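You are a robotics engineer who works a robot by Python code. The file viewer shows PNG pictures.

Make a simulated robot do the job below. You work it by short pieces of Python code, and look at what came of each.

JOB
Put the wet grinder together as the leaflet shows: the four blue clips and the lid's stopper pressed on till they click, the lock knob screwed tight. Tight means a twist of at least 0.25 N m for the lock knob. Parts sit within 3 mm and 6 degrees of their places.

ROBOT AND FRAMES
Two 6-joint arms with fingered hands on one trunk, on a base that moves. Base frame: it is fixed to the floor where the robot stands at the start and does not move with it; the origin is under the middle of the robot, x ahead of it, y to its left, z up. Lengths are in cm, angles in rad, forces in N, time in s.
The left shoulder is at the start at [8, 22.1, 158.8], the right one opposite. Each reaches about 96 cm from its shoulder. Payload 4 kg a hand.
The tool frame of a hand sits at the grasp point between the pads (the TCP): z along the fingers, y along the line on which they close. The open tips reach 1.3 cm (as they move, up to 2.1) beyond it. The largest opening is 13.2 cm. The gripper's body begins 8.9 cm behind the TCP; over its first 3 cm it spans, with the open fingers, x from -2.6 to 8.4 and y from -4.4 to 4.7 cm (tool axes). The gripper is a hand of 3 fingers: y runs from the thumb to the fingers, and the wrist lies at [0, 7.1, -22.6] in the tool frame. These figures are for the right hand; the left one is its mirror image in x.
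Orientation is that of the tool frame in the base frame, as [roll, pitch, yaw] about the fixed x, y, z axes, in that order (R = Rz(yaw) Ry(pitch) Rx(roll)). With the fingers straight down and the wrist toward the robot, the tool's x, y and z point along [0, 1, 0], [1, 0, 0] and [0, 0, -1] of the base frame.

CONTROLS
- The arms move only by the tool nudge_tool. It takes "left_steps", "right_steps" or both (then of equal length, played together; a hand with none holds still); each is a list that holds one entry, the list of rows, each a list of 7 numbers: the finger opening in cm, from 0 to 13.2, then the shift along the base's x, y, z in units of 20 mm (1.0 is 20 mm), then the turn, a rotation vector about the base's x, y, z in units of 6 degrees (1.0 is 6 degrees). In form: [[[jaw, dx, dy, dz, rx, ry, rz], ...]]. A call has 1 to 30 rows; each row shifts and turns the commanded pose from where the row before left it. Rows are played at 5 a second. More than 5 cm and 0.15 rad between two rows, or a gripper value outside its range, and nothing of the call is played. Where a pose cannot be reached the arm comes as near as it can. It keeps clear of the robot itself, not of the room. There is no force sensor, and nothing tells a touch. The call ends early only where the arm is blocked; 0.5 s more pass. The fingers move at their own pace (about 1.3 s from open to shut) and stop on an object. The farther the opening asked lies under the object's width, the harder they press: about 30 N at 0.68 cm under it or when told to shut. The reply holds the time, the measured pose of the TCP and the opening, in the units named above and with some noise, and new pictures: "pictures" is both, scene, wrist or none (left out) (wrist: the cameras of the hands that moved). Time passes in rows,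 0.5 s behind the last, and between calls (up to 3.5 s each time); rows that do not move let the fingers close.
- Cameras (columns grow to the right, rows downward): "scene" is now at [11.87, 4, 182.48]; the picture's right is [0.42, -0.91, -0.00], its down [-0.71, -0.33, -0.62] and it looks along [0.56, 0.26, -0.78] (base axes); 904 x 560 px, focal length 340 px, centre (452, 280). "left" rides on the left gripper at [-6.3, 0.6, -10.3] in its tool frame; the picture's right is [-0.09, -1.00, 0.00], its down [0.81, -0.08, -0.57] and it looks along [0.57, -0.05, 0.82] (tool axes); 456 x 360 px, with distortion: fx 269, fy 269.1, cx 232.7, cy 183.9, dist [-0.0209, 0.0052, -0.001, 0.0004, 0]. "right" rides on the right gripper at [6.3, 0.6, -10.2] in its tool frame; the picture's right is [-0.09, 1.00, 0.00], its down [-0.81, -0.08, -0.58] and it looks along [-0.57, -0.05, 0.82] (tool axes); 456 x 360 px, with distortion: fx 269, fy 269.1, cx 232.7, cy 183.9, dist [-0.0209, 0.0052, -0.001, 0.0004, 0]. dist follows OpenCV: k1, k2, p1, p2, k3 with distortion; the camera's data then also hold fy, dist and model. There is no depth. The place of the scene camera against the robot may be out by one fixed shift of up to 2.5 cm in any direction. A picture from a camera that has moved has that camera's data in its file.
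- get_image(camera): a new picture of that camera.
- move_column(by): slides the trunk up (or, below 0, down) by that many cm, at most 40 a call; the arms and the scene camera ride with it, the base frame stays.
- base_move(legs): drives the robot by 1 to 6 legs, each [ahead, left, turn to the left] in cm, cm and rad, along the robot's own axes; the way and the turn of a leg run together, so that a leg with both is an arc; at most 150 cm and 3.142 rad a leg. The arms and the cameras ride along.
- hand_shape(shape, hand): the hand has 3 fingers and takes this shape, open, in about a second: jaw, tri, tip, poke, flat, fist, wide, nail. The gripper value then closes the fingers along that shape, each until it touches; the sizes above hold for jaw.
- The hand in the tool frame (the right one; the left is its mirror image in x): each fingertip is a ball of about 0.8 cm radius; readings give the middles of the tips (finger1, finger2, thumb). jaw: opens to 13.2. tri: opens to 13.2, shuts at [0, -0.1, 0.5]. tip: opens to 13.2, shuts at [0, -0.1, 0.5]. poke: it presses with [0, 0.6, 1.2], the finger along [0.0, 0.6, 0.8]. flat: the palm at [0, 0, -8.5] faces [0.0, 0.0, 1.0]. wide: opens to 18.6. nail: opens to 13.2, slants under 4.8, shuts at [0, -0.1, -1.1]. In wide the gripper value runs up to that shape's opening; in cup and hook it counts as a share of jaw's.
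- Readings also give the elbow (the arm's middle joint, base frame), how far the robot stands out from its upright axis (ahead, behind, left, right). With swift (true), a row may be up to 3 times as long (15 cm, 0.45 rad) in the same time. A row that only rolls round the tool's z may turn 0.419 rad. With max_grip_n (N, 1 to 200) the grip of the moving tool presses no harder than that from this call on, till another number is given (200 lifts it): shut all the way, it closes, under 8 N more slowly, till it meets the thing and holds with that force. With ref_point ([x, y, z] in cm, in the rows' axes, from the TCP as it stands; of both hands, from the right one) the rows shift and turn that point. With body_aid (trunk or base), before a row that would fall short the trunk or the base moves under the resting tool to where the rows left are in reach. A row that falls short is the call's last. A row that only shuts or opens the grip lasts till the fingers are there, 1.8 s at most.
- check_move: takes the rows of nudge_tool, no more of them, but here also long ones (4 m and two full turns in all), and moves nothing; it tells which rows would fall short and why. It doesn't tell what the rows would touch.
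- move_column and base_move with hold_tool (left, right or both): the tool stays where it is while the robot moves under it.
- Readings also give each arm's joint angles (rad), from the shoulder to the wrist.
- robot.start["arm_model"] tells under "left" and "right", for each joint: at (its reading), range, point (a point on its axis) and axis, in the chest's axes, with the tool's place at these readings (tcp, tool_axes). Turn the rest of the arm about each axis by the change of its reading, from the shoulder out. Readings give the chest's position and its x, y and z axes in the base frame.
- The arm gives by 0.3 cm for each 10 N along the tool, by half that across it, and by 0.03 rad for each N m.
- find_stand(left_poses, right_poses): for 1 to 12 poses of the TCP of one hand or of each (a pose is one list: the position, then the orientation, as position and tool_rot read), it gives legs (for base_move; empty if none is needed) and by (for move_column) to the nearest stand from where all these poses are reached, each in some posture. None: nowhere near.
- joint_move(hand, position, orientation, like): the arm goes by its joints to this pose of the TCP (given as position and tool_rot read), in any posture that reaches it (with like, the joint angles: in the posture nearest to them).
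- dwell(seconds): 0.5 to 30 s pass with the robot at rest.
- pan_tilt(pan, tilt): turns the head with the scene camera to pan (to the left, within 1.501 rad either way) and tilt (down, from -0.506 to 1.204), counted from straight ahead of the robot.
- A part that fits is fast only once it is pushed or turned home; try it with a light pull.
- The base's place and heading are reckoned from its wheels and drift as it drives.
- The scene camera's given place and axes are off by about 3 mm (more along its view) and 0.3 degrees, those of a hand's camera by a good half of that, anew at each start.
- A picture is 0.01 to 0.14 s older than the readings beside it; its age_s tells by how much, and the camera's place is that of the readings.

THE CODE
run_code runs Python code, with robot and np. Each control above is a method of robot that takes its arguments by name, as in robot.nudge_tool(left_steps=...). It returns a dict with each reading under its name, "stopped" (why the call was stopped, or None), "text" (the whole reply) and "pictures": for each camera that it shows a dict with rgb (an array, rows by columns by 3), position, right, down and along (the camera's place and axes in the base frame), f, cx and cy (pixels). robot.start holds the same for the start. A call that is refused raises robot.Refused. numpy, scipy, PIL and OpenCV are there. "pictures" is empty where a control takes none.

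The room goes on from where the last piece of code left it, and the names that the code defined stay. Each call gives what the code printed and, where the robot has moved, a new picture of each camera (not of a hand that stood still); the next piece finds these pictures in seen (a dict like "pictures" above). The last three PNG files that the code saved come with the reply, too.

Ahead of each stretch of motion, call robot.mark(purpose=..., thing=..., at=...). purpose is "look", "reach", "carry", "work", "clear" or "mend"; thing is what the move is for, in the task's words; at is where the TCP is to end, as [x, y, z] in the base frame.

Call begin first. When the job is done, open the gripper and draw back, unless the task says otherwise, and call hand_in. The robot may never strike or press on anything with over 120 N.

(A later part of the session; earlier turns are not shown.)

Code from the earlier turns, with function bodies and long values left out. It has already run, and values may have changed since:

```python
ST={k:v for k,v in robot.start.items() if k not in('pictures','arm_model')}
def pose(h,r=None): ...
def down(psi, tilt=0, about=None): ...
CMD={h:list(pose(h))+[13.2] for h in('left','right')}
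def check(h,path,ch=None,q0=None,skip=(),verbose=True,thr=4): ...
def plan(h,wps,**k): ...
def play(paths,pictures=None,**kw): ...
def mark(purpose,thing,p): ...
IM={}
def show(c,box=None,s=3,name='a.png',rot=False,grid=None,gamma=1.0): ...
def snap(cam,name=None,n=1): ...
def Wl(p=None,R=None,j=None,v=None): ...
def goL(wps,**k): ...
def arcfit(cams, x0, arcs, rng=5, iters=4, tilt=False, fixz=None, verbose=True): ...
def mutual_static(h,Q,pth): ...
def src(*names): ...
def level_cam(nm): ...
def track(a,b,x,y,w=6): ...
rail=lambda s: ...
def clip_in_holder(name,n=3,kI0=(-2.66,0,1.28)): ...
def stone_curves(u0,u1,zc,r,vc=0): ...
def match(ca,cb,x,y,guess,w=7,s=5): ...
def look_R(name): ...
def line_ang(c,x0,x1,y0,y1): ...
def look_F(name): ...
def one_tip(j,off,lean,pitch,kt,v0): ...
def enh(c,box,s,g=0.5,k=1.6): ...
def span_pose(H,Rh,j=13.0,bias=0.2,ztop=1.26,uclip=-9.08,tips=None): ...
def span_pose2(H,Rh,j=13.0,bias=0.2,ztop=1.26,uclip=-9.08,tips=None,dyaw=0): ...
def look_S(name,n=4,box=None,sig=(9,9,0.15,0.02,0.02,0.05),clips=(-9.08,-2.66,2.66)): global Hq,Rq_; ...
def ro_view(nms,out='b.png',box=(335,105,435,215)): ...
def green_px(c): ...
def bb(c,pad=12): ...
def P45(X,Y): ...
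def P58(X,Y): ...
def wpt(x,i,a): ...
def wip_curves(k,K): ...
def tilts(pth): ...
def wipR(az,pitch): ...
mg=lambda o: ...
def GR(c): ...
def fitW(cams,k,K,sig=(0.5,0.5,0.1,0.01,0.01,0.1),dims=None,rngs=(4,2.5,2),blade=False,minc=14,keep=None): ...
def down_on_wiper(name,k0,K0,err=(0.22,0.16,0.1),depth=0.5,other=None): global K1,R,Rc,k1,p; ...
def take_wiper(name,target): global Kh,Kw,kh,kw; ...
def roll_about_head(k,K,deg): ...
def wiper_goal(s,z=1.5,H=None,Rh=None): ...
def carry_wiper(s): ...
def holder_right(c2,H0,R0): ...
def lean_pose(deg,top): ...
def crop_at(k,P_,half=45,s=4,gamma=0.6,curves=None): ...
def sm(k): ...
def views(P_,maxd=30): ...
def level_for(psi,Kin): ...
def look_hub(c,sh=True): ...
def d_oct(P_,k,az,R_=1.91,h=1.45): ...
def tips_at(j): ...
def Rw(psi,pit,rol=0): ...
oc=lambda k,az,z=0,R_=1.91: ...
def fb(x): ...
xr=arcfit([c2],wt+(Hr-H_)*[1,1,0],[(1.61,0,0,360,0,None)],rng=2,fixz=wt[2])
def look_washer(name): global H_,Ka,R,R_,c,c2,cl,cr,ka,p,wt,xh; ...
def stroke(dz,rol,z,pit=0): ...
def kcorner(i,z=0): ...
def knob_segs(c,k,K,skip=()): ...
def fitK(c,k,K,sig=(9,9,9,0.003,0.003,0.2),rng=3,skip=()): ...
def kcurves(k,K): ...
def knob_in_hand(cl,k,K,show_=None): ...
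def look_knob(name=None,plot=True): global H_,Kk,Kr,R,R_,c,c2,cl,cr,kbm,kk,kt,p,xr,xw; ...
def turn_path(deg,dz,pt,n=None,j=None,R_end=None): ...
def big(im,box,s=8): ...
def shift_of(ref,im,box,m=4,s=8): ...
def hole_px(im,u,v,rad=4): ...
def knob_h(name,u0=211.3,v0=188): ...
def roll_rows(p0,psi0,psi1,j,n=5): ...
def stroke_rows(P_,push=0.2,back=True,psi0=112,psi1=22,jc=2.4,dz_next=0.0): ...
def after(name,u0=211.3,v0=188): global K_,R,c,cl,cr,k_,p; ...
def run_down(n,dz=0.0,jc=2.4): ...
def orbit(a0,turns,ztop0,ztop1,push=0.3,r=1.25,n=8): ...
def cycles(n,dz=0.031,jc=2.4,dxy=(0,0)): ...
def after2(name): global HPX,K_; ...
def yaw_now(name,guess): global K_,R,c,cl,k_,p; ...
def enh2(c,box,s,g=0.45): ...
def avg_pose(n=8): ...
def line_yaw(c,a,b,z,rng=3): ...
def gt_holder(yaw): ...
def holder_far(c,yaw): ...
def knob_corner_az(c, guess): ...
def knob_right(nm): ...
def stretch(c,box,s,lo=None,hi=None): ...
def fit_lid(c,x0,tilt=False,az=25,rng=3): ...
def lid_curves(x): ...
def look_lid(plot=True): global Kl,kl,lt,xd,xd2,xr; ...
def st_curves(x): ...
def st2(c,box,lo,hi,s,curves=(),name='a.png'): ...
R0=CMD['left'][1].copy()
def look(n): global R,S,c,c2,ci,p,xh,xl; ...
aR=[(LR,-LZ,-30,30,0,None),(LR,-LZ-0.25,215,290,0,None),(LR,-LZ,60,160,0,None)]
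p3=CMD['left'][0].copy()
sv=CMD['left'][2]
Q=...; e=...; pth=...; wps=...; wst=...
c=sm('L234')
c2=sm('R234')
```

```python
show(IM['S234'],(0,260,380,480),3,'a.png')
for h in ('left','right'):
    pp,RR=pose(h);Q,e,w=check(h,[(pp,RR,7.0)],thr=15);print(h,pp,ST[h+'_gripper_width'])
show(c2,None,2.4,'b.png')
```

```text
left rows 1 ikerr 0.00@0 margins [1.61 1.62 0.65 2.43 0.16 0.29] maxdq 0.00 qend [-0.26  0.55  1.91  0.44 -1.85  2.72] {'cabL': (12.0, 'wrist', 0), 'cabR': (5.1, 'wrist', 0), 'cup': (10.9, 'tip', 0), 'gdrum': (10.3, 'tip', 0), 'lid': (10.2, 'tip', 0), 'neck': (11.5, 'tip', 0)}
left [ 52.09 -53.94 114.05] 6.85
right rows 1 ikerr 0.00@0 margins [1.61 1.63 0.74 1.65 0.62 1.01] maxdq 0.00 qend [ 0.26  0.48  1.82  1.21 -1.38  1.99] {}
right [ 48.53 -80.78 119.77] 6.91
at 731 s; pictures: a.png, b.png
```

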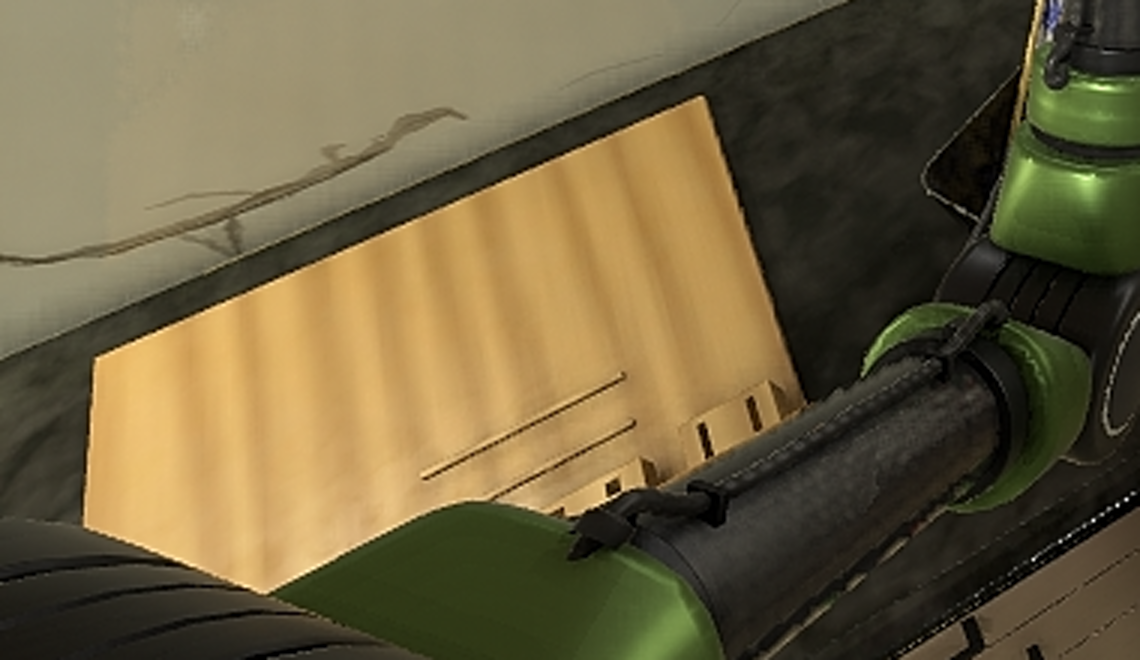

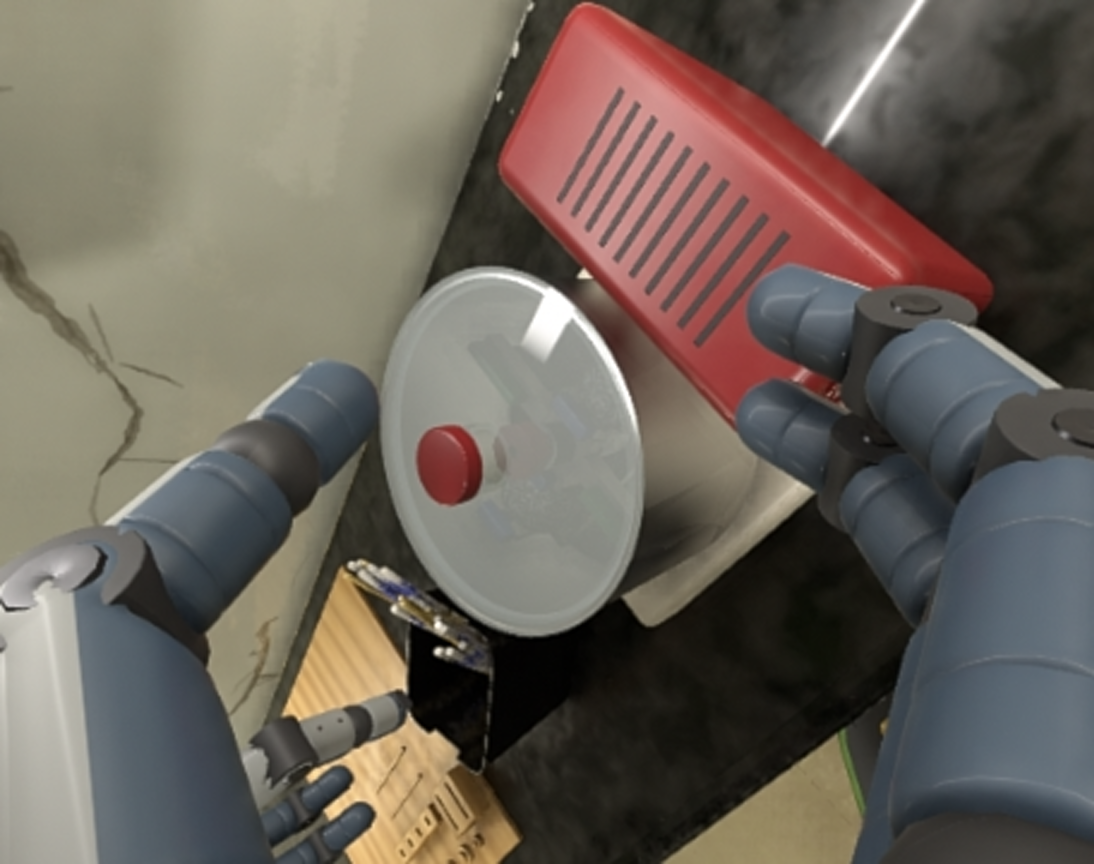

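Request:
hand_in()

```text
Handed in.
```

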